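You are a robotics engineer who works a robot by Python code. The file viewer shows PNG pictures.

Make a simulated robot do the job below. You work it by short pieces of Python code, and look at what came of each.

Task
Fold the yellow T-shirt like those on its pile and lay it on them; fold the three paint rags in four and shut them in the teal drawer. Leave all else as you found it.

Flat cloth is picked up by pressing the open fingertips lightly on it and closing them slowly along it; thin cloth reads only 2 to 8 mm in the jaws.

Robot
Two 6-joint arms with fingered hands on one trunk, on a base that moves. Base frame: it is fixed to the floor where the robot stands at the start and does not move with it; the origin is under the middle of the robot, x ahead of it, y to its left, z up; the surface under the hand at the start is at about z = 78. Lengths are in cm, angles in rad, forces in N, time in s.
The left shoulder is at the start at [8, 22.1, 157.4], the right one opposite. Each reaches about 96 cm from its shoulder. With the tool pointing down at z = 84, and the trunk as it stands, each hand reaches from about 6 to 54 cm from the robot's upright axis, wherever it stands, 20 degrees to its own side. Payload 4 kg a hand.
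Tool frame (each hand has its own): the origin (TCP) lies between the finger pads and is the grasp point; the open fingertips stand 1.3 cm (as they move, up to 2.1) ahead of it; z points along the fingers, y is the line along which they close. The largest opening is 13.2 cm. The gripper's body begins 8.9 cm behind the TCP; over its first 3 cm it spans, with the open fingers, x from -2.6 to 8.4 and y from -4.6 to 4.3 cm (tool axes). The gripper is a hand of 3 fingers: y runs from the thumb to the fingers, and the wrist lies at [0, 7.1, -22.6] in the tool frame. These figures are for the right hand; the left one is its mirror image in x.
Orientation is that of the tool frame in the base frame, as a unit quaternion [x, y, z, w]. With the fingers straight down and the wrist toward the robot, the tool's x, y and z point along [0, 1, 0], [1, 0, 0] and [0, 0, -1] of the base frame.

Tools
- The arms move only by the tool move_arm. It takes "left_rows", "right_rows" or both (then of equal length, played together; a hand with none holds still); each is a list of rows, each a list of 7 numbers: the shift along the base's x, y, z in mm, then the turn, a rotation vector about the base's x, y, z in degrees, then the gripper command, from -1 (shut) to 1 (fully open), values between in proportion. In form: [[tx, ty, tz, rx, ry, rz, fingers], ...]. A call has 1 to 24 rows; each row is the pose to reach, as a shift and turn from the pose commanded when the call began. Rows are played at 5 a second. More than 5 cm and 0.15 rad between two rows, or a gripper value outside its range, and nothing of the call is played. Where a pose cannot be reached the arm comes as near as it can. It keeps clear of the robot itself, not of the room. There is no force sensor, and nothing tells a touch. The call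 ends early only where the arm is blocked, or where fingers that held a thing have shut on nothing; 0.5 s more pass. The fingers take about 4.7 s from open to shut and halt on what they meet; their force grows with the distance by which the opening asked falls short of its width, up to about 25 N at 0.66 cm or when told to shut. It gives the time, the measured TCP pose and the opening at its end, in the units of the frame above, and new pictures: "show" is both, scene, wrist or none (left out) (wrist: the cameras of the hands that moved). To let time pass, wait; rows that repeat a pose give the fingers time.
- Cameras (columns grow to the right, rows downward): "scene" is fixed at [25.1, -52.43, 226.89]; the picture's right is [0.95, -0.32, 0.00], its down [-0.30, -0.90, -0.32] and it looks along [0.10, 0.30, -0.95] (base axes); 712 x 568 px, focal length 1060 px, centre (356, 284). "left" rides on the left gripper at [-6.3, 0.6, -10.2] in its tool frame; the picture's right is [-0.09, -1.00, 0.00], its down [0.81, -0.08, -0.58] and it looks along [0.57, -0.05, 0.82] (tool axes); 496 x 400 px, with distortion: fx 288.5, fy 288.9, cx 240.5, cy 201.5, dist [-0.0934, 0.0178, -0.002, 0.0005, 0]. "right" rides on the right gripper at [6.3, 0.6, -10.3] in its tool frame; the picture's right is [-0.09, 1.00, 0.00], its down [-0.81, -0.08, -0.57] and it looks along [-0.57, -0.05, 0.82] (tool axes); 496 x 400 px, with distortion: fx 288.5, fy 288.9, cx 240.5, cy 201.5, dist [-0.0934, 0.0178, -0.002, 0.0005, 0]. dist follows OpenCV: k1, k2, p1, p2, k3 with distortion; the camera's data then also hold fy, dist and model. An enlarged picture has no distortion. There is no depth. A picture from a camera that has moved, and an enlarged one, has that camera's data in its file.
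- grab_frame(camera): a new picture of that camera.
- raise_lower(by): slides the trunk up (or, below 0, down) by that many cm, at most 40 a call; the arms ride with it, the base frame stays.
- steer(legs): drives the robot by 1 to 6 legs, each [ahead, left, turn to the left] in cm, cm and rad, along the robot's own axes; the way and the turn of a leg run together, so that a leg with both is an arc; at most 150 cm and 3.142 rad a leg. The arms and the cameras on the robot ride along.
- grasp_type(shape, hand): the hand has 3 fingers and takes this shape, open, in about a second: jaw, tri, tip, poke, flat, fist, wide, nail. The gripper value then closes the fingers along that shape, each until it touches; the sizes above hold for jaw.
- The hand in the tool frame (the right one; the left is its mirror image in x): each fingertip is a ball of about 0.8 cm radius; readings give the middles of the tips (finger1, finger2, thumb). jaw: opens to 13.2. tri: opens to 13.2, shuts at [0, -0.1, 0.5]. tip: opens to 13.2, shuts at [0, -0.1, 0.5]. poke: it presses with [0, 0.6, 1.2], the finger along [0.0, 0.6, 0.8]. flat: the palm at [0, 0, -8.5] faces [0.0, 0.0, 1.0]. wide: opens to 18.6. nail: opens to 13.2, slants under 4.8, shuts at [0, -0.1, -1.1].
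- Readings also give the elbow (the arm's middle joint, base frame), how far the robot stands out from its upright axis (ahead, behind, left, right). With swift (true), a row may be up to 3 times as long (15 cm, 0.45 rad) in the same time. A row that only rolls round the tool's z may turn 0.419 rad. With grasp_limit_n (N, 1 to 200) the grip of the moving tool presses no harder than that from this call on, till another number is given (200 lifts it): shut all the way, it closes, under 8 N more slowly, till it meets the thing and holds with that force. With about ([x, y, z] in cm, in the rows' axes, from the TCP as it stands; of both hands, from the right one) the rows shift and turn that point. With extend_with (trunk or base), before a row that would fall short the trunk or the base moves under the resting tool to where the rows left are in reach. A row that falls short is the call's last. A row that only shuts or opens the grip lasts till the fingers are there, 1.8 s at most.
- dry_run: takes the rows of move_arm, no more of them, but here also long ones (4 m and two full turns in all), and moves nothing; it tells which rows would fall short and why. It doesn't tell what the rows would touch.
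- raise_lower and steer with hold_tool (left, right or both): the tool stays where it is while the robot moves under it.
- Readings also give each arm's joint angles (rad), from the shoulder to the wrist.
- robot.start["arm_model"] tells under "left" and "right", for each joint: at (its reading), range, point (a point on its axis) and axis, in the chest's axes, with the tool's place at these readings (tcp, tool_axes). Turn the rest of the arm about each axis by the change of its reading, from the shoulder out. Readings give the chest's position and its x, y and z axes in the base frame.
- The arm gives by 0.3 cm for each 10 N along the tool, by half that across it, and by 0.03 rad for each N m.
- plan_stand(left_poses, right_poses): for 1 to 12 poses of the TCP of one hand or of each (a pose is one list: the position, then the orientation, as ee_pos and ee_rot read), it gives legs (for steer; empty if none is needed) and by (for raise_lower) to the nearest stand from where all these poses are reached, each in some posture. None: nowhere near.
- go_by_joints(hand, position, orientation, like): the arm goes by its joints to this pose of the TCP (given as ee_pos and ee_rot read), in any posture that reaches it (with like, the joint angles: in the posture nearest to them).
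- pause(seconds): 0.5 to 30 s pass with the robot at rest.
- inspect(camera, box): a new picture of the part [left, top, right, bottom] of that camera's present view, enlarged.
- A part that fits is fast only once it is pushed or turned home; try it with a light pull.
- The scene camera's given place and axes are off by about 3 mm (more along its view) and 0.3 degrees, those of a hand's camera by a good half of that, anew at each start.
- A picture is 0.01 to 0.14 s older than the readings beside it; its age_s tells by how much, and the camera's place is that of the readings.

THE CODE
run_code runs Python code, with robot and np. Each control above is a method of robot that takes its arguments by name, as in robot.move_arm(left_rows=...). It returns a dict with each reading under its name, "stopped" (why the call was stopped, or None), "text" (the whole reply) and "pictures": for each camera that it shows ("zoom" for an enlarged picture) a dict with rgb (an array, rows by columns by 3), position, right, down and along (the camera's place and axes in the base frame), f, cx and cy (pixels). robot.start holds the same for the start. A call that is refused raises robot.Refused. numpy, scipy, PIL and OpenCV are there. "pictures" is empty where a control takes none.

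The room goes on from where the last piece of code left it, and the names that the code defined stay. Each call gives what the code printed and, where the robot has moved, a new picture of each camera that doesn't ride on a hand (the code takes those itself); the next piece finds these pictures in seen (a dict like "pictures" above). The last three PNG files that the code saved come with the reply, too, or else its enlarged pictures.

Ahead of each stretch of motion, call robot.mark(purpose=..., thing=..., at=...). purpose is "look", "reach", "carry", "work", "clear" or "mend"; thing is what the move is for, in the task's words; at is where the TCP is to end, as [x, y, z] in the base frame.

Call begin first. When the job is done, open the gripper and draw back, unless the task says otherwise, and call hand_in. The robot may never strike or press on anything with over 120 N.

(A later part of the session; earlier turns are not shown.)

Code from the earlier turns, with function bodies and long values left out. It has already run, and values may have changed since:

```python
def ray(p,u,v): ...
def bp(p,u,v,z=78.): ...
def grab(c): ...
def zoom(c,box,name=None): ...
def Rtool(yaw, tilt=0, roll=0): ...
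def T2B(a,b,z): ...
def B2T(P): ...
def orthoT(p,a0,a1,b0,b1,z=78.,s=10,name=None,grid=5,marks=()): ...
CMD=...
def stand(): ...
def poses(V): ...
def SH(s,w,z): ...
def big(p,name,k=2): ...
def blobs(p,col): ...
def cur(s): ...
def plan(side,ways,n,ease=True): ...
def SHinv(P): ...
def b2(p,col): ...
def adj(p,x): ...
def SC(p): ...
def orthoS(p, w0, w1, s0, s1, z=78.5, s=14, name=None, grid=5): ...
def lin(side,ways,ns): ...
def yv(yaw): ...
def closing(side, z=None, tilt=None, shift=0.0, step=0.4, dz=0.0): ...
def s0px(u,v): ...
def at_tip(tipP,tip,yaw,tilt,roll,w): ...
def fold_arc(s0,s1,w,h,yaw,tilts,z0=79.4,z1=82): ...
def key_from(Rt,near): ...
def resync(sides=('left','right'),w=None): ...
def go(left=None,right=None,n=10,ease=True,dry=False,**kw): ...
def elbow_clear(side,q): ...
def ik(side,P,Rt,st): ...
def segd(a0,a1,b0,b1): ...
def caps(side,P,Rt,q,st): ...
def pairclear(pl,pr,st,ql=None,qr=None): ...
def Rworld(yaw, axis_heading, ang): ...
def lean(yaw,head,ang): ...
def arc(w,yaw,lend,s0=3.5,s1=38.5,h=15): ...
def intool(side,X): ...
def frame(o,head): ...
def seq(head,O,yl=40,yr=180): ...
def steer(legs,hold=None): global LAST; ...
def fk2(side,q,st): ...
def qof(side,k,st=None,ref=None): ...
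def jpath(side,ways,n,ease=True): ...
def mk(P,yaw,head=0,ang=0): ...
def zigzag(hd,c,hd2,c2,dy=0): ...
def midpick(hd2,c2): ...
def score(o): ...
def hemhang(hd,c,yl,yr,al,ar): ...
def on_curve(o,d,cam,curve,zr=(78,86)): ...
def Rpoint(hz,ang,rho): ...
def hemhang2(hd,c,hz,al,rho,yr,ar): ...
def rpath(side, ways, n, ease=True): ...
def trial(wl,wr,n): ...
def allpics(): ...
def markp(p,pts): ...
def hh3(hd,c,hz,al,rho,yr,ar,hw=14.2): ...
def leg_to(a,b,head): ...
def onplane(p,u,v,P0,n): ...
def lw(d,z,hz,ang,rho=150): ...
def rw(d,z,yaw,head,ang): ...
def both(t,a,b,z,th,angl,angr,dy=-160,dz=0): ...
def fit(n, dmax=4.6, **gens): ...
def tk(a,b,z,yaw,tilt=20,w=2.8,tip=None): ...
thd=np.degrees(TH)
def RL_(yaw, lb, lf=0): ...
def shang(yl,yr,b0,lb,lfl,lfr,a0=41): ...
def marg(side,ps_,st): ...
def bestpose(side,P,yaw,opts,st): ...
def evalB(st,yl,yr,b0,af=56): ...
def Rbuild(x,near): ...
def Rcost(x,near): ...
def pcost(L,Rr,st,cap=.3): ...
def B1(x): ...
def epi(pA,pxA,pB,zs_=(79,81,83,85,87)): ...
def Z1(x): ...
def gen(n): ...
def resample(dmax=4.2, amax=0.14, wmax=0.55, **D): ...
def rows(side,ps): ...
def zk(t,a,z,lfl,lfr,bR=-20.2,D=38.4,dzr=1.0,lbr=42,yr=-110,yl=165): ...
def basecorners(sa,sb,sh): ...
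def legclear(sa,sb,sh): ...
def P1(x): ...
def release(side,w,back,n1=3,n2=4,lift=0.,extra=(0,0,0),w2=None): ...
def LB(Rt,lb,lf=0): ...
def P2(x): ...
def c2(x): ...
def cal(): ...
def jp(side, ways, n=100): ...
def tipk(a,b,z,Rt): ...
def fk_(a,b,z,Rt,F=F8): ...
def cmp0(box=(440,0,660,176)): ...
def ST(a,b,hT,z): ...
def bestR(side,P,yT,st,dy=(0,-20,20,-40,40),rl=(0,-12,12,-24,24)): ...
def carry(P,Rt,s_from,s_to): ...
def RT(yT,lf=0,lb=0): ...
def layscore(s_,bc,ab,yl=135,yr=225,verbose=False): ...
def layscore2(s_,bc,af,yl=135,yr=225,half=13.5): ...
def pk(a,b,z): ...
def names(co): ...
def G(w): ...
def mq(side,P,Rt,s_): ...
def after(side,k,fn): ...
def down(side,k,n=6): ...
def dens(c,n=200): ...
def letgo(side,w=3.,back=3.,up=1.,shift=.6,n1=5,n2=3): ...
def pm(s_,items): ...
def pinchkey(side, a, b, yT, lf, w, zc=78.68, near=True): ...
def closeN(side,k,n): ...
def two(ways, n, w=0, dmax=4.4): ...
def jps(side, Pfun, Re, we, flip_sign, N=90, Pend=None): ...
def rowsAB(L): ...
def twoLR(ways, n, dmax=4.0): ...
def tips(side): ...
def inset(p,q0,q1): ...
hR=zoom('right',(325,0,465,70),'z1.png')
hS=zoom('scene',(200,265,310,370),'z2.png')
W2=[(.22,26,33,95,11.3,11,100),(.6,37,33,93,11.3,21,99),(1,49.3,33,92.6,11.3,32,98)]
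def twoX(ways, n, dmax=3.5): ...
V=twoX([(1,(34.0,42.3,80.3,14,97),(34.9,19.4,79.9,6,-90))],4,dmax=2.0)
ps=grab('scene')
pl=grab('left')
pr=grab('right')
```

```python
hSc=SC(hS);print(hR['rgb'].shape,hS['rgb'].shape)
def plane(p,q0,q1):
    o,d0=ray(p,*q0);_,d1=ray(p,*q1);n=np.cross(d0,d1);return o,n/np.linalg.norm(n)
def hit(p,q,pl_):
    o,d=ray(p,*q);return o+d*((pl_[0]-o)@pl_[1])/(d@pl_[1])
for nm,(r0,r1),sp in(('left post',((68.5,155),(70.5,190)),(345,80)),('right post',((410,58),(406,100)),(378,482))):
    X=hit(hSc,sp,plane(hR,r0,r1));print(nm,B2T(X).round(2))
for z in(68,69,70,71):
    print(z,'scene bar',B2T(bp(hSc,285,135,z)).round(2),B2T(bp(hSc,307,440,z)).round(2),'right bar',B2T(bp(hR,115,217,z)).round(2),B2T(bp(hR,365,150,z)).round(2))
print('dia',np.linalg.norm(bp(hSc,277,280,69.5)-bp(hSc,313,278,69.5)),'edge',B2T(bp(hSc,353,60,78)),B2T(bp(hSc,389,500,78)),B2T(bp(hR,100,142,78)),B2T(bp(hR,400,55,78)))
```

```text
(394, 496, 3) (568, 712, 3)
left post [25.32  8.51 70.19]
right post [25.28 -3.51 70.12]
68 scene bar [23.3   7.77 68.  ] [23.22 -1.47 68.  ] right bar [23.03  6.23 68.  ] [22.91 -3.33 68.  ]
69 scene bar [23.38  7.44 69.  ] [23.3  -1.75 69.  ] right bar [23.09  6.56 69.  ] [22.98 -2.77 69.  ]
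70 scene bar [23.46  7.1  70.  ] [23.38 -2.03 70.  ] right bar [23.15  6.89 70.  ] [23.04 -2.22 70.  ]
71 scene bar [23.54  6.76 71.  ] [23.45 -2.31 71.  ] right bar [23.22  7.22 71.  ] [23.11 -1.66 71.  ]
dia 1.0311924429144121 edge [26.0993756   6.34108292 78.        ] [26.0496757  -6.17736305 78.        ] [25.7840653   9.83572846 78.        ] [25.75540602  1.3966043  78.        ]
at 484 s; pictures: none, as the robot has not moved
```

```python
am=robot.start['arm_model']['right'];print([j['range'] for j in am['joints']] if 'joints' in am else am)
st=stand()
for ch in(152,144,136,128):
    s_=(*st[:3],ch)
    for tl in(55,70,85):
        print(ch,tl,[[(round(float(o[1]),2),np.round(o[0][[0,1,3,4,5,6]],1).tolist()) for o in ik('right',T2B(a,2.5,70.15),RT(0,tl),s_)[:1]] for a in(23.15,10,-2)])
```

```text
{'at': [0.17122, 0.32515, 0.0, 0.98349, -0.12008, -1.99596, -0.18151], 'range': [[-1.8675, 1.8675], [-1.15192, 2.16421], [0.0, 0.0], [0.03491, 2.56563], [-2.86234, 2.86234], [-2.00713, 2.00713], [-3.00197, 3.00197]], 'point': [[7.56, -22.0, 10.41], [7.58, -22.0, 0.05], [11.15, -22.62, -10.61], [23.02, -24.68, -34.23], [32.48, -26.31, -40.71], [54.63, -30.14, -46.68], [50.15, -30.15, -52.06]], 'axis': [[0.0026, -0.0005, -1.0], [-0.1705, -0.9854, 0.0], [0.0, 0.0, 0.0], [-0.1705, -0.9854, 0.0], [0.9524, -0.1648, -0.2567], [-0.1389, -0.9835, 0.1158], [-0.6402, 0.0, -0.7682]], 'slides': [False, False, False, False, False, False, False], 'tcp': [47.64, -30.15, -69.27], 'tool_axes': [[0.0003, 1.0, -0.0003], [1.0, -0.0003, 0.0034], [0.0034, -0.0003, -1.0]]}
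152 55 [[(0.43, [-0.1, -0.2, 1.0, -0.0, -0.6, 0.1])], [(0.28, [-0.2, -0.4, 1.2, -0.1, -0.5, 0.2])], [(-1.03, [-2.9, -0.5, 1.2, -0.1, -1.0, 2.9])]]
152 70 [[(0.45, [-0.1, -0.1, 0.8, -0.3, -0.1, 0.3])], [(0.37, [-0.3, -0.4, 0.9, -1.3, -0.1, 1.6])], [(-1.17, [-3.0, -0.3, 0.9, -0.1, -1.1, 3.1])]]
152 85 [[], [], []]
144 55 [[(0.28, [-0.1, -0.3, 1.4, -0.0, -0.9, 0.1])], [(0.33, [-0.2, -0.6, 1.6, -0.1, -0.7, 0.2])], [(-1.03, [-2.9, -0.7, 1.6, -0.1, -1.2, 2.9])]]
144 70 [[(0.27, [-0.1, -0.3, 1.3, -0.1, -0.4, 0.1])], [(0.46, [-0.3, -0.6, 1.4, -0.5, -0.3, 0.7])], [(-1.17, [-3.0, -0.5, 1.4, -0.1, -1.4, 3.0])]]
144 85 [[(0.31, [-0.1, -0.3, 1.0, -2.2, -0.1, 2.2])], [(0.63, [-1.1, -0.5, 1.1, -1.4, -0.7, 2.2])], [(-1.21, [-3.1, -0.3, 1.1, -0.1, -1.5, 3.1])]]
136 55 [[(0.24, [-0.1, -0.4, 1.8, -0.0, -1.1, 0.1])], [(0.36, [-0.2, -0.7, 1.9, -0.0, -0.9, 0.2])], [(-1.03, [-2.9, -0.8, 1.9, -0.1, -1.4, 2.9])]]
136 70 [[(0.24, [-0.1, -0.5, 1.7, -0.1, -0.7, 0.1])], [(0.39, [-0.3, -0.8, 1.8, -0.3, -0.5, 0.5])], [(-1.17, [-3.0, -0.7, 1.7, -0.1, -1.6, 3.0])]]
136 85 [[(0.25, [-0.1, -0.5, 1.5, -0.3, -0.2, 0.3])], [(0.44, [-1.1, -0.7, 1.5, -1.1, -0.7, 1.9])], [(-1.21, [-3.1, -0.5, 1.5, -0.1, -1.8, 3.1])]]
128 55 [[(0.23, [-0.1, -0.5, 2.0, -0.0, -1.3, 0.1])], [(0.33, [-0.2, -0.8, 2.2, -0.0, -1.1, 0.1])], [(-1.03, [-2.9, -0.9, 2.2, -0.1, -1.5, 2.9])]]
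128 70 [[(0.25, [-0.1, -0.5, 2.0, -0.0, -0.9, 0.1])], [(0.27, [-0.3, -0.9, 2.1, -0.2, -0.7, 0.4])], [(-1.17, [-3.0, -0.8, 2.0, -0.1, -1.8, 3.0])]]
128 85 [[(0.27, [-0.1, -0.6, 1.8, -0.1, -0.4, 0.2])], [(0.29, [-1.1, -0.9, 1.9, -1.0, -0.8, 1.7])], [(-1.21, [-3.1, -0.6, 1.8, -0.1, -2.0, 3.0])]]
at 484 s; pictures: none, as the robot has not moved
```

```python
def m_(side,a,b,z,yaw,tl,s_):
    o=ik(side,T2B(a,b,z),Rtool(yaw+thd,tl,0),s_);return round(float(o[0][1]),2) if o else -9
def evalst(s_):
    pull=min(m_('right',a,2.5,70.15,0,tl,s_) for a,tl in((19,55),(23.15,55),(10,50),(-1.5,45)))
    red=m_('right',52.3,-1.7,79.3,-90,2,s_);redL=m_('left',52.3,-1.7,79.3,90,2,s_)
    blue=m_('right',38.3,-36.6,79.3,-82,2,s_);green=m_('left',40.5,31.5,79.3,92,2,s_)
    layR=min(m_('right',*p,-90,tl,s_) for p,tl in(((25,-15,97),0),((12,-15,92),0),((12,-14,83),10),((12,1,70),45)))
    layL=min(m_('left',*p,90,tl,s_) for p,tl in(((25,20,97),0),((12,20,92),0),((12,19,83),10),((12,4,70),45)))
    return pull,red,redL,blue,green,layR,layL
for s3 in[(-20,10,0),(-22,8,0),(-22,10,8),(-24,10,15),(-20,4,0),(-15,3,0),(-26,6,0)]:
    for ch in(126,134,142):
        print(s3,ch,evalst(ST(*s3,ch)))
```

```text
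(-20, 10, 0) 126 (0.26, 0.41, -9, -0.15, 0.11, -0.45, -0.23)
(-20, 10, 0) 134 (0.26, 0.08, -9, 0.05, 0.28, -0.3, -0.08)
(-20, 10, 0) 142 (0.26, -9, -9, 0.12, 0.47, -0.14, 0.1)
(-22, 8, 0) 126 (0.33, 0.3, -9, -0.11, 0.12, -0.4, -0.24)
(-22, 8, 0) 134 (0.39, -9, -9, 0.09, 0.29, -0.24, -0.09)
(-22, 8, 0) 142 (0.39, -9, -9, -9, 0.49, -0.09, 0.07)
(-22, 10, 8) 126 (0.29, 0.37, -9, -0.17, 0.19, -0.48, -0.18)
(-22, 10, 8) 134 (0.32, 0.27, -9, 0.03, 0.37, -0.34, -0.04)
(-22, 10, 8) 142 (0.32, -9, -9, 0.15, 0.39, -0.17, 0.13)
(-24, 10, 15) 126 (0.28, 0.34, -9, -0.17, 0.3, -0.51, -0.13)
(-24, 10, 15) 134 (0.35, 0.34, -9, 0.03, 0.38, -0.37, 0.01)
(-24, 10, 15) 142 (0.36, -9, -9, 0.04, -9, -0.19, -9)
(-20, 4, 0) 126 (0.27, 0.46, 0.07, -0.15, 0.05, -0.34, -0.3)
(-20, 4, 0) 134 (0.27, -9, -9, 0.03, 0.22, -0.21, -0.16)
(-20, 4, 0) 142 (0.27, -9, -9, 0.27, 0.42, -0.05, 0.0)
(-15, 3, 0) 126 (0.05, 0.38, 0.52, -0.23, -0.02, -0.36, -0.35)
(-15, 3, 0) 134 (0.05, 0.57, 0.35, -0.06, 0.14, -0.22, -0.2)
(-15, 3, 0) 142 (0.05, -9, -9, 0.15, 0.33, -0.05, -0.03)
(-26, 6, 0) 126 (0.36, -9, -9, -0.01, 0.17, -0.34, -0.23)
(-26, 6, 0) 134 (0.49, -9, -9, 0.22, 0.35, -0.18, -0.09)
(-26, 6, 0) 142 (0.49, -9, -9, -9, 0.22, -0.04, 0.06)
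at 484 s; pictures: none, as the robot has not moved
```

```python
def ev2(s_):
    A=[m_('right',*p,-90,tl,s_) for p,tl in(((38,-20,97),0),((25,-15,97),0),((12,-15,92),0),((12,-14,83),10),((12,1,70),45))]
    B=[m_('left',*p,90,tl,s_) for p,tl in(((38,28,97),0),((25,22,97),0),((12,20,92),0),((12,19,83),10),((12,4,70),45))]
    C=[m_('right',*p,y,tl,s_) for p,y,tl in(((30,-10,97),-40,0),((20,-7.5,96),0,10),((20,-7.5,83),0,15),((6,-7.5,70),0,35))]
    D=[m_('left',*p,y,tl,s_) for p,y,tl in(((30,20,97),40,0),((20,12.5,96),0,10),((20,12.5,83),0,15),((6,12.5,70),0,35))]
    return A,B,C,D
for s3 in[(-22,8,4),(-21,4,0)]:
    for ch in(142,148,154):
        print(s3,ch,evalst(ST(*s3,ch))[:5],*ev2(ST(*s3,ch)))
for ch in(122,126,130):print(ch,evalst(ST(-22,8,4,ch))[1],evalst(ST(-21,4,0,ch))[1])
```

```text
(-22, 8, 4) 142 (0.37, -9, -9, 0.17, 0.5) [-0.04, -0.12, -0.08, 0.12, 0.55] [0.09, 0.05, 0.21, 0.4, 0.47] [-0.48, -0.63, -0.17, 0.54] [-0.36, -0.52, -0.11, 0.64]
(-22, 8, 4) 148 (0.37, -9, -9, -9, -9) [0.08, 0.01, 0.06, 0.13, 0.59] [0.21, 0.18, 0.34, 0.41, -9] [-0.35, -0.45, 0.0, 0.48] [-0.23, -0.37, 0.06, 0.58]
(-22, 8, 4) 154 (0.37, -9, -9, -9, -9) [0.21, 0.14, 0.11, 0.18, -0.05] [0.34, 0.31, 0.34, 0.42, -9] [-0.21, -0.28, 0.18, 0.42] [-0.1, -0.2, 0.24, 0.52]
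(-21, 4, 0) 142 (0.32, -9, -9, 0.3, 0.44) [0.01, -0.04, 0.04, 0.24, 0.54] [0.01, -0.03, 0.12, 0.29, 0.49] [-0.41, -0.6, -0.15, 0.63] [-0.44, -0.58, -0.14, 0.68]
(-21, 4, 0) 148 (0.32, -9, -9, -9, 0.23) [0.13, 0.08, 0.17, 0.24, 0.49] [0.13, 0.1, 0.2, 0.3, 0.34] [-0.29, -0.43, 0.02, 0.62] [-0.31, -0.41, 0.03, 0.64]
(-21, 4, 0) 154 (0.16, -9, -9, -9, -9) [0.26, 0.21, 0.16, 0.27, -9] [0.26, 0.23, 0.2, 0.31, -9] [-0.15, -0.26, 0.2, 0.54] [-0.17, -0.24, 0.21, 0.55]
122 0.35 0.43
126 0.44 0.36
130 0.3 0.12
at 484 s; pictures: none, as the robot has not moved
```

```python
leg=leg_to(-21.5,4,0+thd);print(leg)
robot.mark(purpose='reach',thing='teal drawer: its handle',at=list(map(float,T2B(23.15,2.5,70.15))))
r=steer([leg]);cal()
print(B2T(np.array([*stand()[:2],0])),np.degrees(stand()[2])-thd)
ps=grab('scene'); pl=grab('left'); pr=grab('right')
orthoT(SC(ps),20,65,10,55,z=78.3,s=18,name='o1.png');big(pr,'r.png')
st=stand()
ways=[(.3,T2B(24,0,86),RT(-75,12),3.2),(.62,T2B(17.5,1.5,81),Rtool(-35+thd,30,8),3.2),(1,T2B(18.4,2.5,72.9),Rtool(thd,60,0),3.2)]
V=fit(12,dmax=4,right=lambda n:rpath('right',ways,n));go(right=V['right'],dry=True);print(len(V['right']))
print(pairclear([(CMD['left']['P'],CMD['left']['R'],0)]*len(V['right']),poses(V['right']),st))
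```

```text
[-1.3016887904095642, -19.733578671645876, 0.027069831256691795]
t 486.2 stopped None stand (-20.43, 8.79, -0.204, 152.0)
  left [35.4  17.53 85.32] T [30.9 24.6 85.3] err [ 0.27 -0.81  0.12] [ 0.3  0.3 -0.1] w 3.17 [[-1.19, 2.42, 0.49], [1.2, 2.42, 0.49], [0.04, -2.47, 0.38]] q [0.134, 0.026, 0.0, 1.435, 0.756, -1.297, 1.351]
  right [32.33 -6.44 84.97] T [33.   0.5 85. ] err [ 0.01 -0.81  0.09] [-0.1  0.3 -0.3] w 3.12 [[1.25, 2.48, 0.5], [-1.21, 2.32, 0.47], [-0.02, -2.45, 0.35]] q [-0.251, 0.237, 0.0, 1.182, 0.698, -1.232, 1.581]
[-21.82615168   4.27412012   0.        ] 0.5116609793312055
right margin,jump (0.49, 0.11) step [1.83, 0.144]
ok
20
((12.8, 0, 'f2', 'f2'), 0.72, 0.49)
at 486 s; pictures: scene, o1.png, r.png
```

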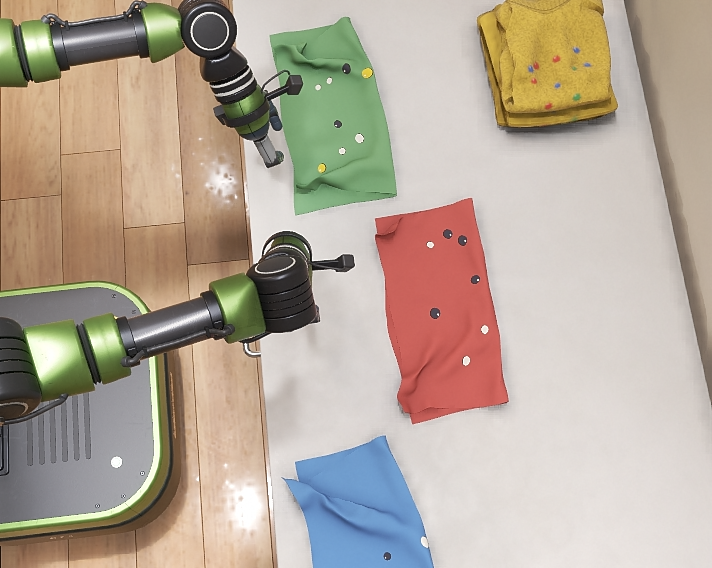

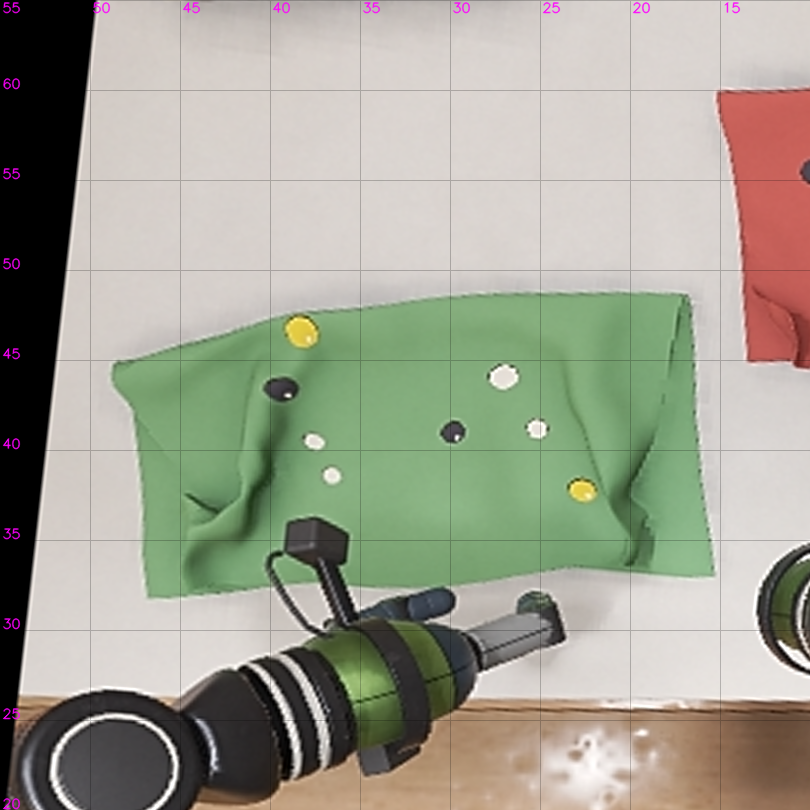

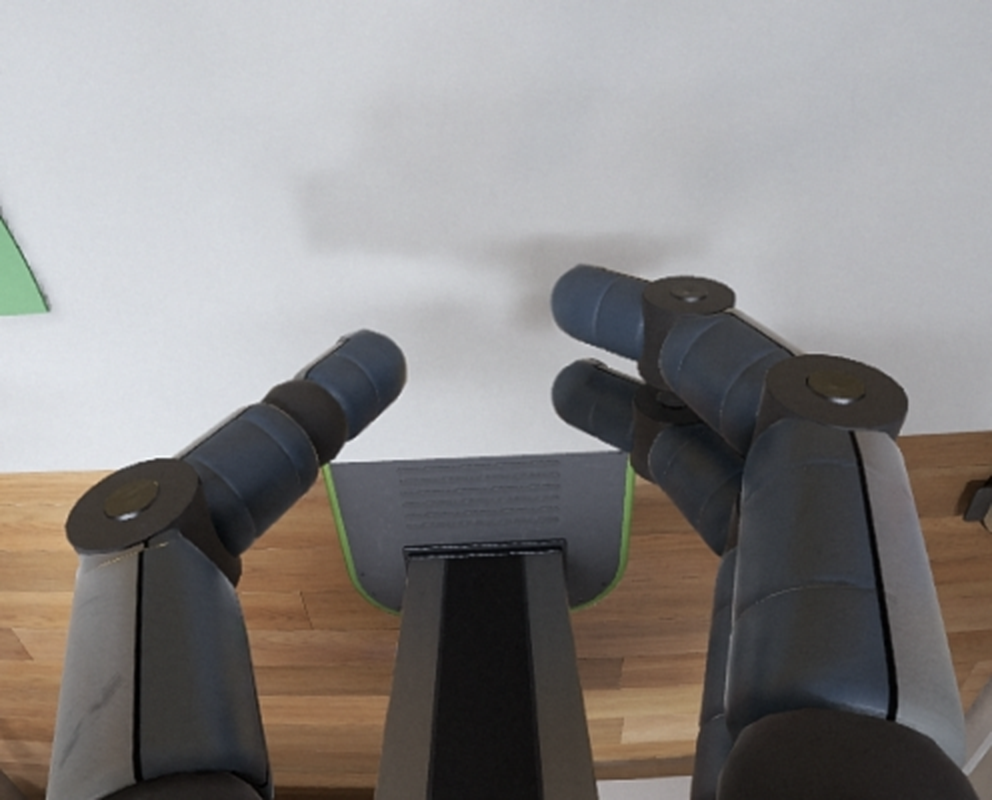

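```python
Dr=rpath('right',ways,60,ease=False);Dl=rpath('left',[(1,T2B(39.5,31.6,92.5),RT(92,8),4.0)],60)
V=resample(left=Dl,right=Dr);print(len(V['right']),pairclear(poses(V['left']),poses(V['right']),st))
print(np.array([B2T(v[:3]) for v in V['right']]).round(1).tolist())
r=go(V['left'],V['right'])
ps=grab('scene'); pl=grab('left'); pr=grab('right');big(pr,'r.png');big(pl,'l.png')
```

```text
15 ((13.4, 0, 'f2', 'f2'), 0.41, 0.49)
[[30.7, 0.3, 85.5], [26.7, -0.0, 86.0], [23.6, 0.0, 86.0], [22.2, 0.2, 85.6], [20.9, 0.4, 84.9], [19.6, 0.7, 84.0], [18.5, 1.0, 83.0], [17.8, 1.3, 81.9], [17.5, 1.5, 80.9], [17.5, 1.7, 79.6], [17.5, 1.9, 78.2], [17.6, 2.1, 76.7], [17.8, 2.3, 75.2], [18.2, 2.4, 73.6], [18.4, 2.5, 72.9]]
left margin,jump (0.41, 0.05) step [1.76, 0.021]
right margin,jump (0.49, 0.16) step [3.99, 0.133]
t 490.0 stopped None stand (-20.42, 8.8, -0.204, 152.0)
  left [45.34 22.71 92.42] T [39.5 31.8 92.4] err [ 0.05  0.17 -0.08] [0.3 0.1 0.1] w 3.85 [[-1.17, 2.72, 0.46], [1.22, 2.88, 0.56], [0.02, -2.93, 0.38]] q [0.241, 0.368, 0.0, 1.211, 0.709, -1.607, 1.33]
  right [18.5  -1.24 72.91] T [18.3  2.7 72.9] err [-0.01  0.2   0.01] [ 0.1 -0.1 -0.4] w 3.15 [[1.25, 2.48, 0.5], [-1.21, 2.32, 0.47], [-0.02, -2.45, 0.35]] q [-0.916, -0.066, 0.0, 0.974, -0.422, -0.735, 1.218]
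at 490 s; pictures: scene, r.png, l.png
```

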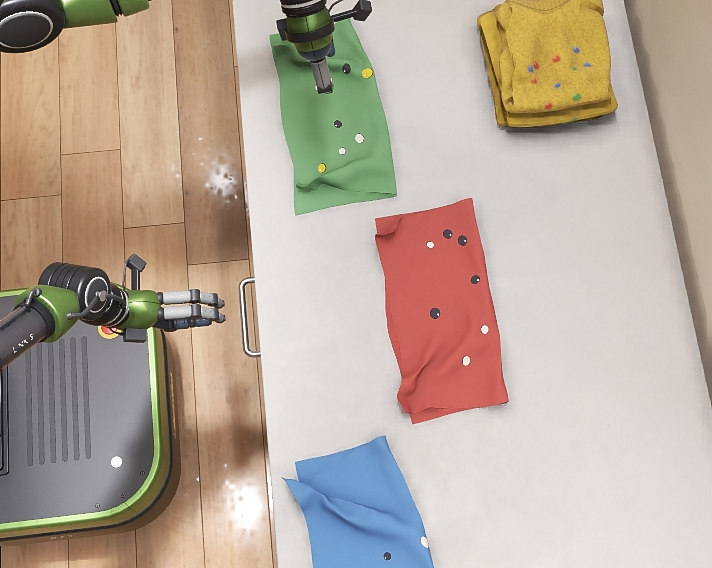

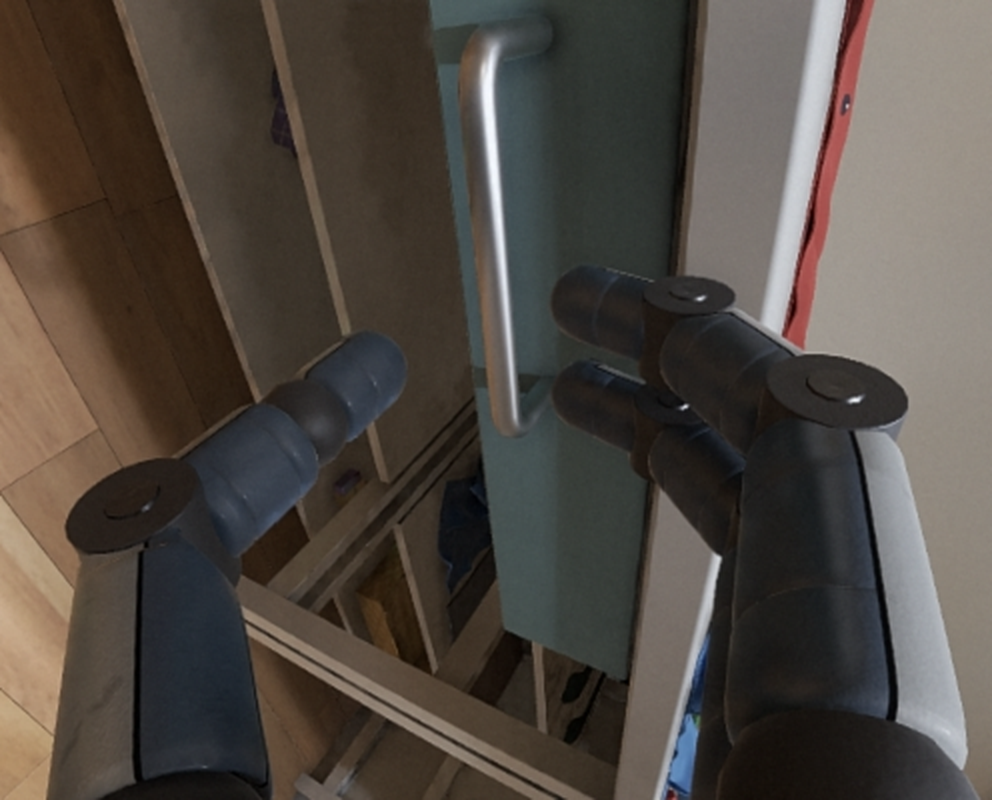

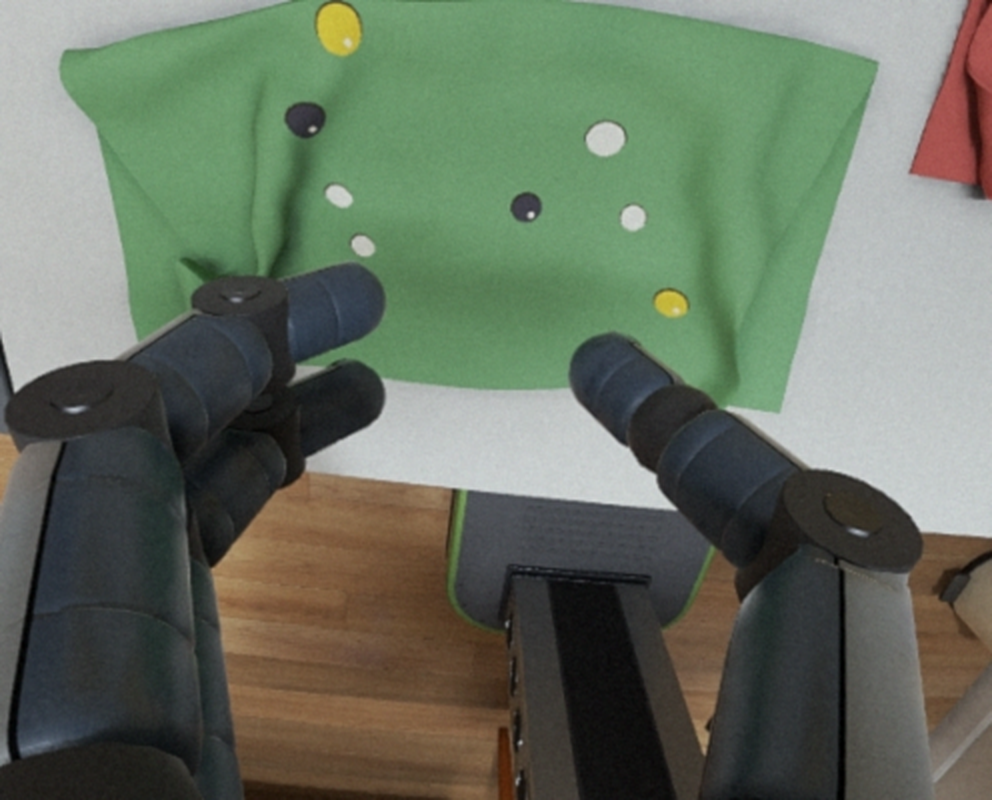

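```python
pb=plane(pr,(482/2,110/2),(505/2,400/2))
for nm,p_,qs in(('scene',hSc,((285,135),(296,290),(307,440))),('right before',hR,((115,217),(240,184),(365,150)))):
    print(nm,[B2T(hit(p_,q,pb)).round(2).tolist() for q in qs])
def onb(p,q,b):
    o,d=ray(p,*q);o=B2T(o);d=B2T(d);return o+d*(b-o[1])/d[1]
def ona(p,q,a):
    o,d=ray(p,*q);o=B2T(o);d=B2T(d);return o+d*(a-o[0])/d[0]
def onz(p,q,z):return B2T(bp(p,*q,z))
print('post foot',onz(pr,(541/2,34/2),70.15).round(2),onb(pr,(556/2,388/2),-3.5).round(2))
for a in(26.3,26.8):print(a,'bottom',ona(pr,(437/2,60/2),a).round(1),ona(pr,(503/2,630/2),a).round(1),'top',ona(pr,(690/2,40/2),a).round(1),ona(pr,(626/2,680/2),a).round(1))
print('table underside edge',ona(pr,(709/2,20/2),25.7).round(1),ona(pr,(640/2,700/2),25.7).round(1),'top edge',ona(pr,(845/2,20/2),25.7).round(1))
pHandle=pr
```

```text
scene [[23.49, 6.96, 70.41], [23.44, 2.3, 70.38], [23.4, -2.13, 70.35]]
right before [[23.19, 7.08, 70.58], [23.12, 2.5, 70.57], [23.08, -1.91, 70.55]]
post foot [27.75  8.14 70.15] [26.4  -3.5  70.87]
26.3 bottom [26.3  7.7 67.3] [ 26.3 -22.   67.1] top [26.3  7.9 74.8] [ 26.3 -21.8  74.7]
26.8 bottom [26.8  7.7 67. ] [ 26.8 -23.   66.7] top [26.8  7.8 74.7] [ 26.8 -22.7  74.6]
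table underside edge [25.7  8.3 75.4] [ 25.7 -22.1  75.7] top edge [25.7  8.2 78.2]
at 490 s; pictures: none, as the robot has not moved
```

```python
kH=[*T2B(23.4,2.4,70.42),thd,60,0,3.0]
V1=plan('right',[(1,kH)],5);V2=closeN('right',kH,5)
r=go(right=np.vstack([V1,V2]))
pr=grab('right');big(pr,'r.png')
if .5<r['right_gripper_width']<1.6:
    robot.mark(purpose='work',thing='teal drawer: pull it open',at=list(map(float,T2B(-1,2.4,70.42))))
    k=list(kH);k[:3]=T2B(21.4,2.4,70.42);k[6]=0
    r=go(right=plan('right',[(1,k)],3))
    pr=grab('right');big(pr,'r2.png')
```

```text
right margin,jump (0.35, 0.1) step [1.49, 0.0]
t 493.5 stopped None stand (-20.42, 8.8, -0.204, 152.0)
  left [45.4  22.74 92.39] T [39.6 31.8 92.4] err [ 0.11  0.2  -0.11] [0.3 0.1 0.1] w 3.85 [[-1.17, 2.72, 0.46], [1.22, 2.88, 0.56], [0.02, -2.93, 0.38]] q [0.243, 0.367, 0.0, 1.215, 0.709, -1.609, 1.33]
  right [23.52 -2.44 70.38] T [23.5  2.6 70.4] err [ 0.14  0.16 -0.04] [ 0.1 -0.1 -0.4] w 1.32 [[1.27, 1.0, 0.29], [-1.23, 0.97, 0.38], [0.07, -0.94, 0.09]] q [-0.773, 0.126, 0.0, 0.632, -0.48, -0.553, 1.169]
right margin,jump (0.37, 0.05) step [0.89, 0.0]
t 494.6 stopped None stand (-20.42, 8.8, -0.204, 152.0)
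  left [45.38 22.74 92.39] T [39.5 31.8 92.4] err [ 0.09  0.2  -0.11] [0.3 0.1 0.1] w 3.85 [[-1.17, 2.72, 0.46], [1.22, 2.88, 0.56], [0.02, -2.93, 0.38]] q [0.243, 0.368, 0.0, 1.213, 0.709, -1.609, 1.33]
  right [21.57 -2.01 70.33] T [21.5  2.6 70.3] err [ 0.15  0.17 -0.09] [ 0.1 -0.1 -0.3] w 1.28 [[1.27, 1.0, 0.29], [-1.15, 1.0, 0.39], [0.07, -0.94, 0.09]] q [-0.824, 0.079, 0.0, 0.695, -0.48, -0.583, 1.213]
at 495 s; pictures: scene, r.png, r2.png
```

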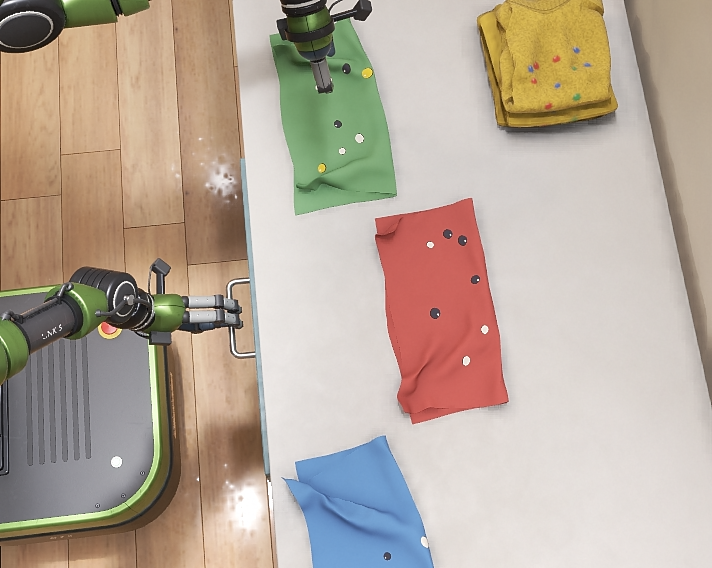

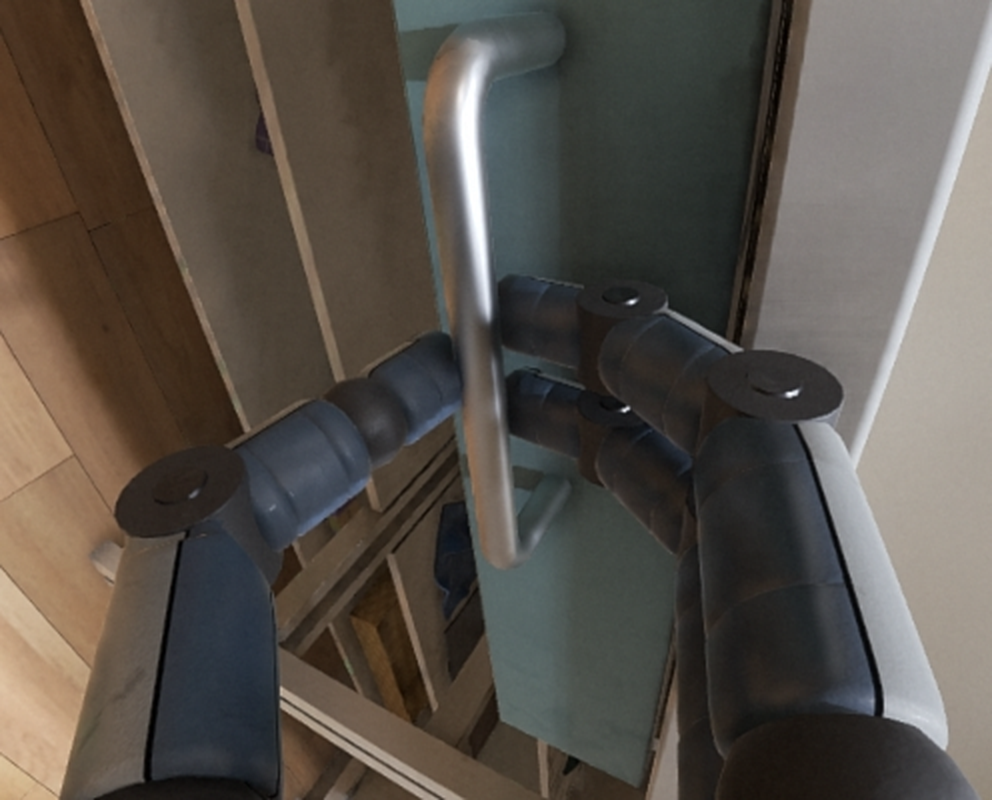

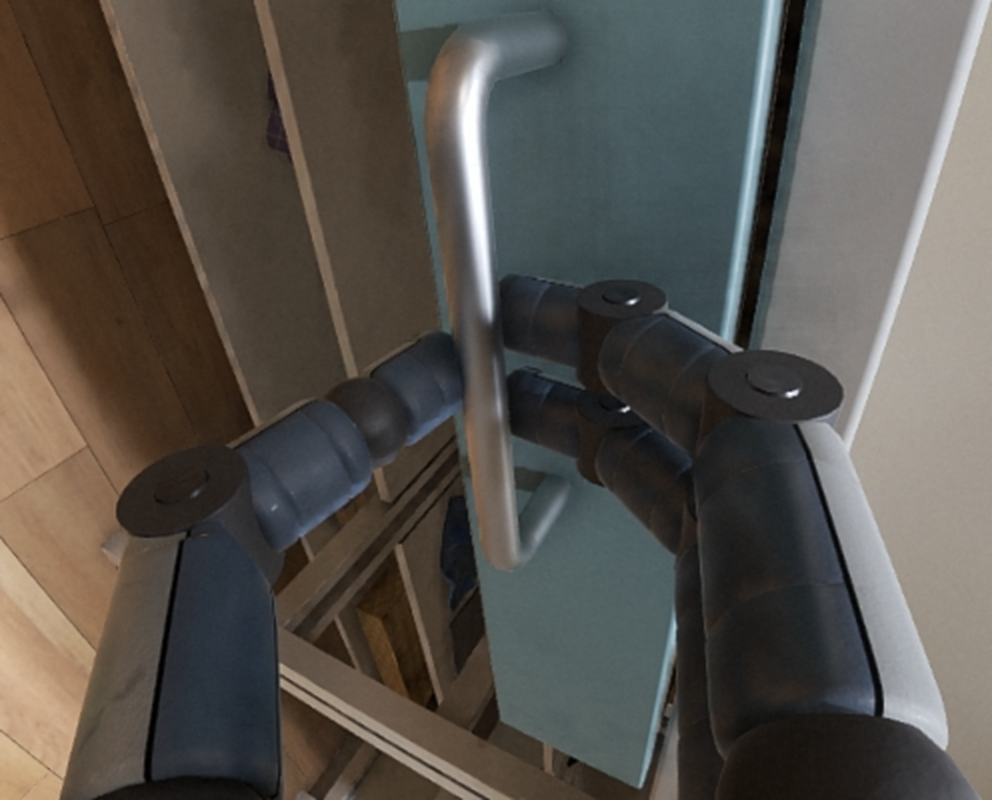

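```python
k=[*T2B(3.4,2.4,70.45),thd,53,0,0]
r=go(right=plan('right',[(1,k)],10))
ps=grab('scene');pr=grab('right');big(pr,'r.png');big(ps,'s.png')
```

```text
right margin,jump (0.44, 0.09) step [2.25, 0.015]
t 497.0 stopped None stand (-20.42, 8.8, -0.204, 152.0)
  left [45.39 22.75 92.38] T [39.6 31.8 92.4] err [ 0.1   0.21 -0.12] [0.3 0.1 0.1] w 3.85 [[-1.17, 2.72, 0.46], [1.22, 2.88, 0.56], [0.02, -2.93, 0.38]] q [0.241, 0.368, 0.0, 1.211, 0.709, -1.607, 1.33]
  right [ 4.08  1.89 70.37] T [ 3.6  2.7 70.4] err [ 0.25  0.26 -0.08] [ 0.2 -0.4 -0.4] w 1.17 [[1.2, 0.88, 0.3], [-1.2, 0.91, 0.36], [0.07, -0.94, 0.09]] q [-1.417, -0.182, 0.0, 1.052, -0.311, -0.853, 1.628]
at 497 s; pictures: scene, r.png, s.png
```

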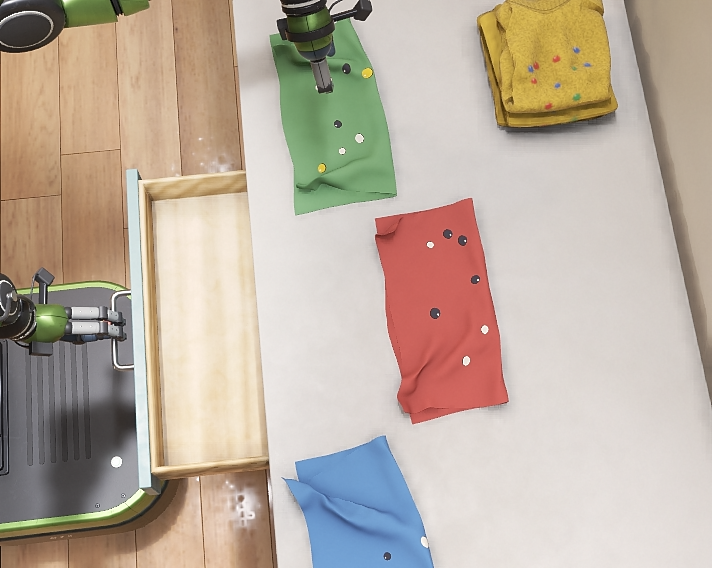

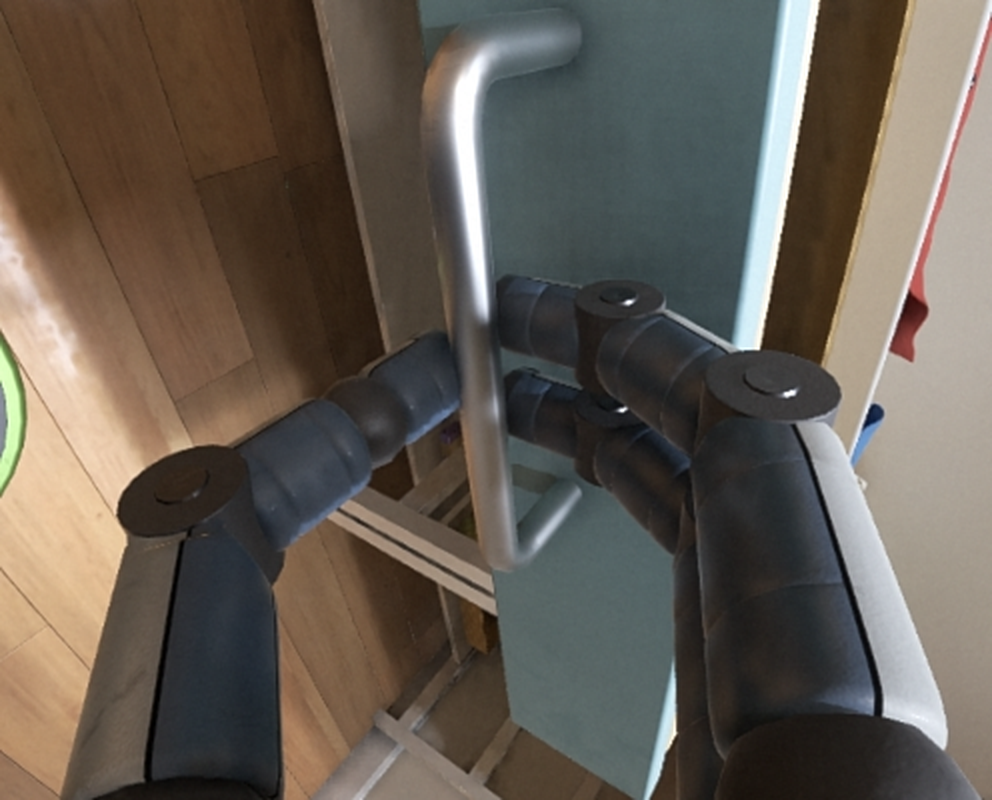

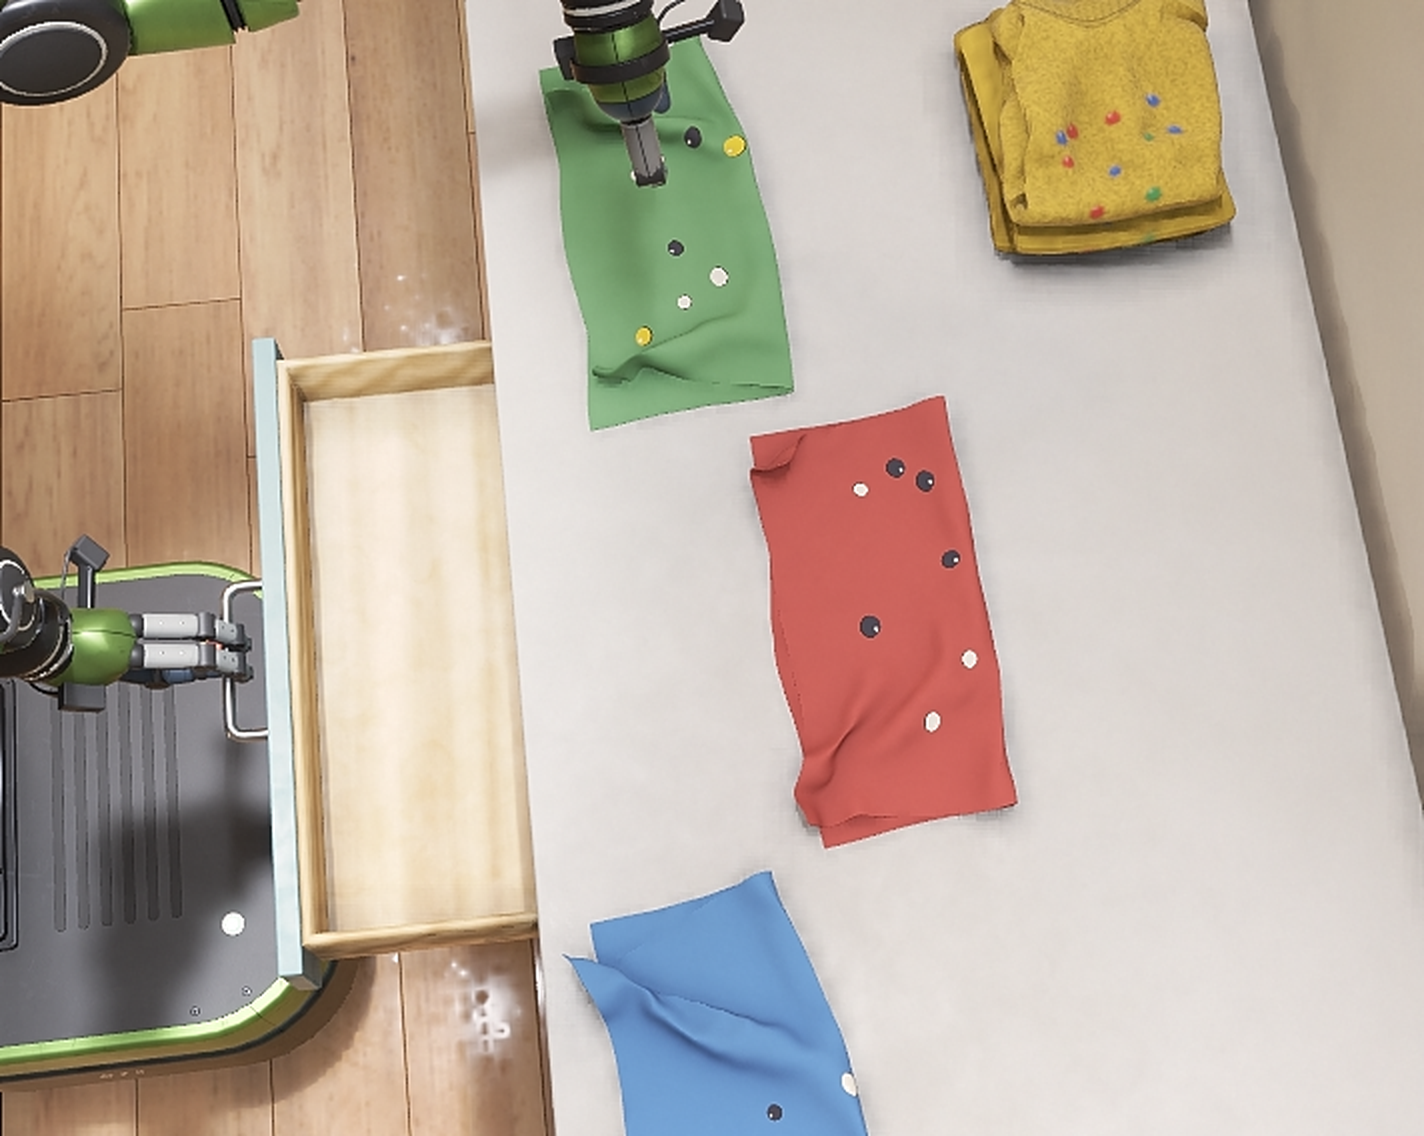

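```python
for a,tl in((0,50),(-3.5,47)):
    k=[*T2B(a,2.4,70.45),thd,tl,0,0]
    r=go(right=plan('right',[(1,k)],4))
    e=B2T(np.array(r['right_ee_pos']))[0]-a;print('lag',e)
    if e>.5 or r['right_gripper_width']<.8:break
ps=grab('scene');pr=grab('right');big(pr,'r.png');zD=zoom('scene',(70,150,300,520),'z1.png')
```

```text
right margin,jump (0.35, 0.04) step [1.13, 0.017]
t 498.3 stopped None stand (-20.42, 8.8, -0.204, 151.99)
  left [45.39 22.72 92.39] T [39.6 31.8 92.4] err [ 0.1   0.18 -0.11] [0.3 0.2 0.1] w 3.85 [[-1.17, 2.72, 0.46], [1.22, 2.88, 0.56], [0.02, -2.93, 0.38]] q [0.243, 0.368, 0.0, 1.213, 0.709, -1.609, 1.33]
  right [ 0.71  2.38 70.15] T [ 0.2  2.5 70.2] err [ 0.2   0.03 -0.3 ] [ 0.1 -0.4 -0.3] w 0.33 [[1.23, 0.24, 0.21], [-1.25, 0.15, 0.19], [0.0, -0.71, 0.23]] q [-1.534, -0.202, 0.0, 1.091, -0.237, -0.894, 1.693]
lag 0.19101226937930307
at 498 s; pictures: scene, r.png, z1.png
```

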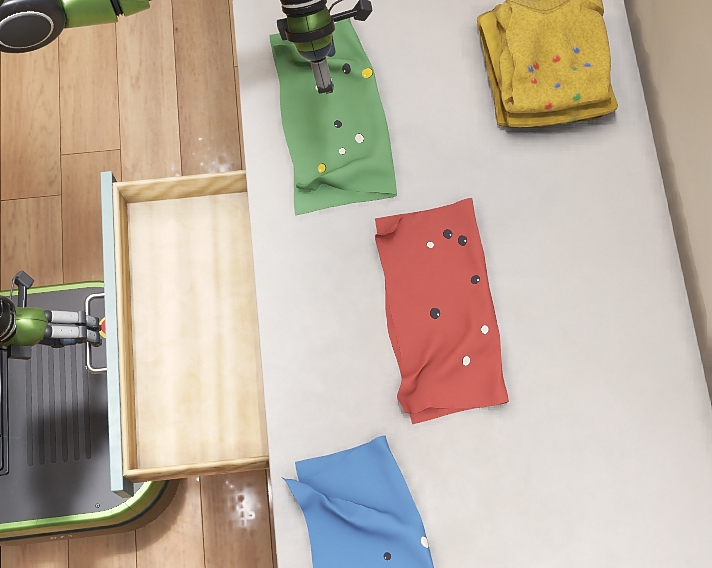

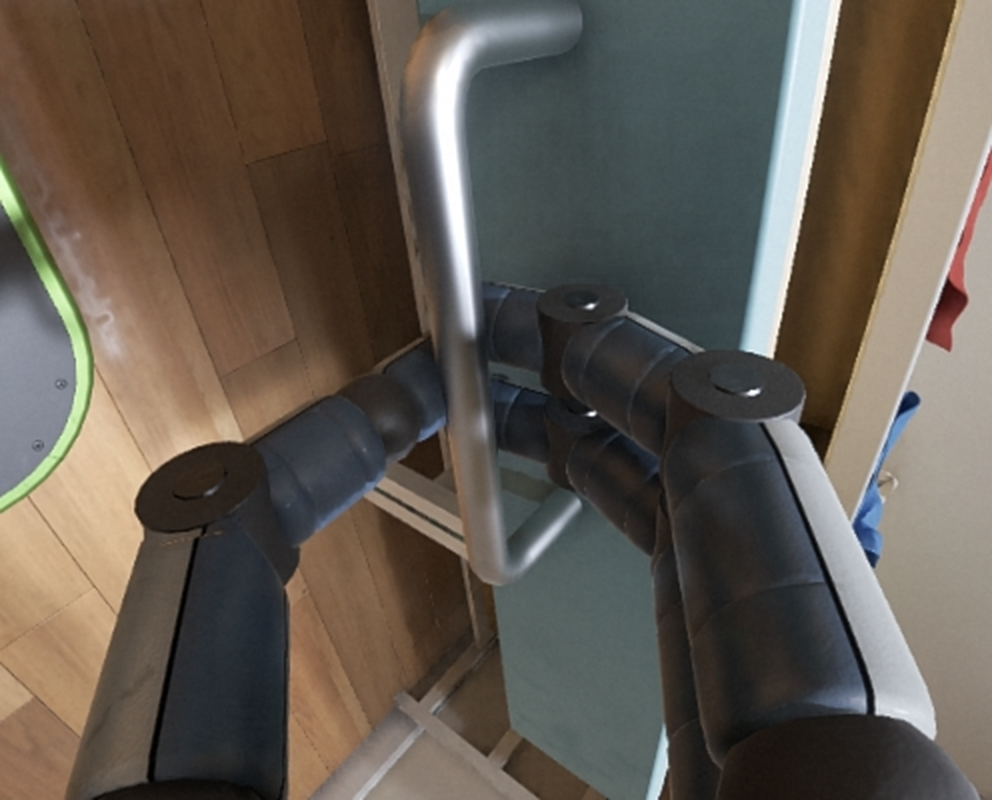

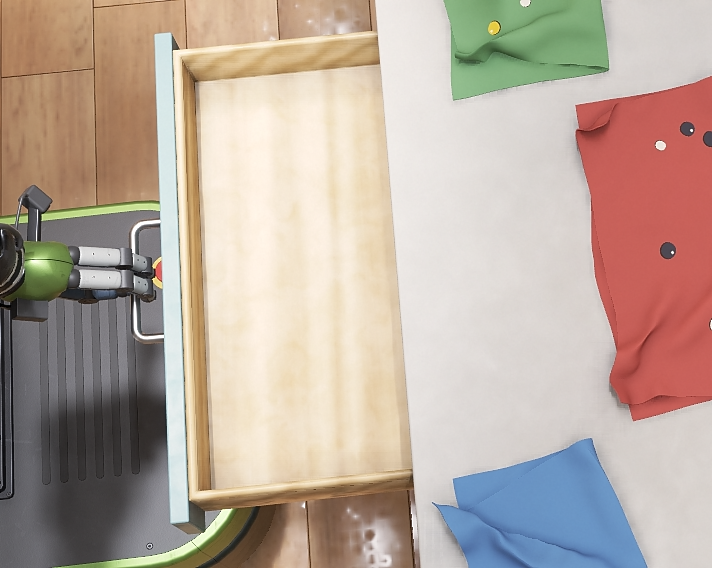

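```python
k=[*T2B(-3.0,2.4,70.35),thd,48,0,0]
r=go(right=plan('right',[(1,k)],5),grasp_limit_n=10)
print('lag',B2T(np.array(r['right_ee_pos']))[0]+3)
ps=grab('scene');pr=grab('right');big(pr,'r.png');zD=zoom('scene',(70,150,300,520),'z1.png')
```

```text
right margin,jump (0.23, 0.04) step [0.8, 0.009]
t 499.9 stopped None stand (-20.42, 8.8, -0.204, 152.0)
  left [45.39 22.73 92.39] T [39.6 31.8 92.4] err [ 0.1   0.19 -0.11] [0.3 0.1 0.1] w 3.85 [[-1.17, 2.72, 0.46], [1.22, 2.88, 0.56], [0.02, -2.93, 0.38]] q [0.241, 0.368, 0.0, 1.211, 0.709, -1.607, 1.33]
  right [-2.18  3.03 70.17] T [-2.8  2.5 70.2] err [ 0.25  0.05 -0.18] [ 0.  -0.4 -0.4] w 0.33 [[1.21, 0.49, 0.28], [-1.26, 0.53, 0.31], [-0.04, -0.76, 0.19]] q [-1.642, -0.211, 0.0, 1.117, -0.187, -0.923, 1.765]
lag 0.22891921719648334
at 500 s; pictures: scene, r.png, z1.png
```

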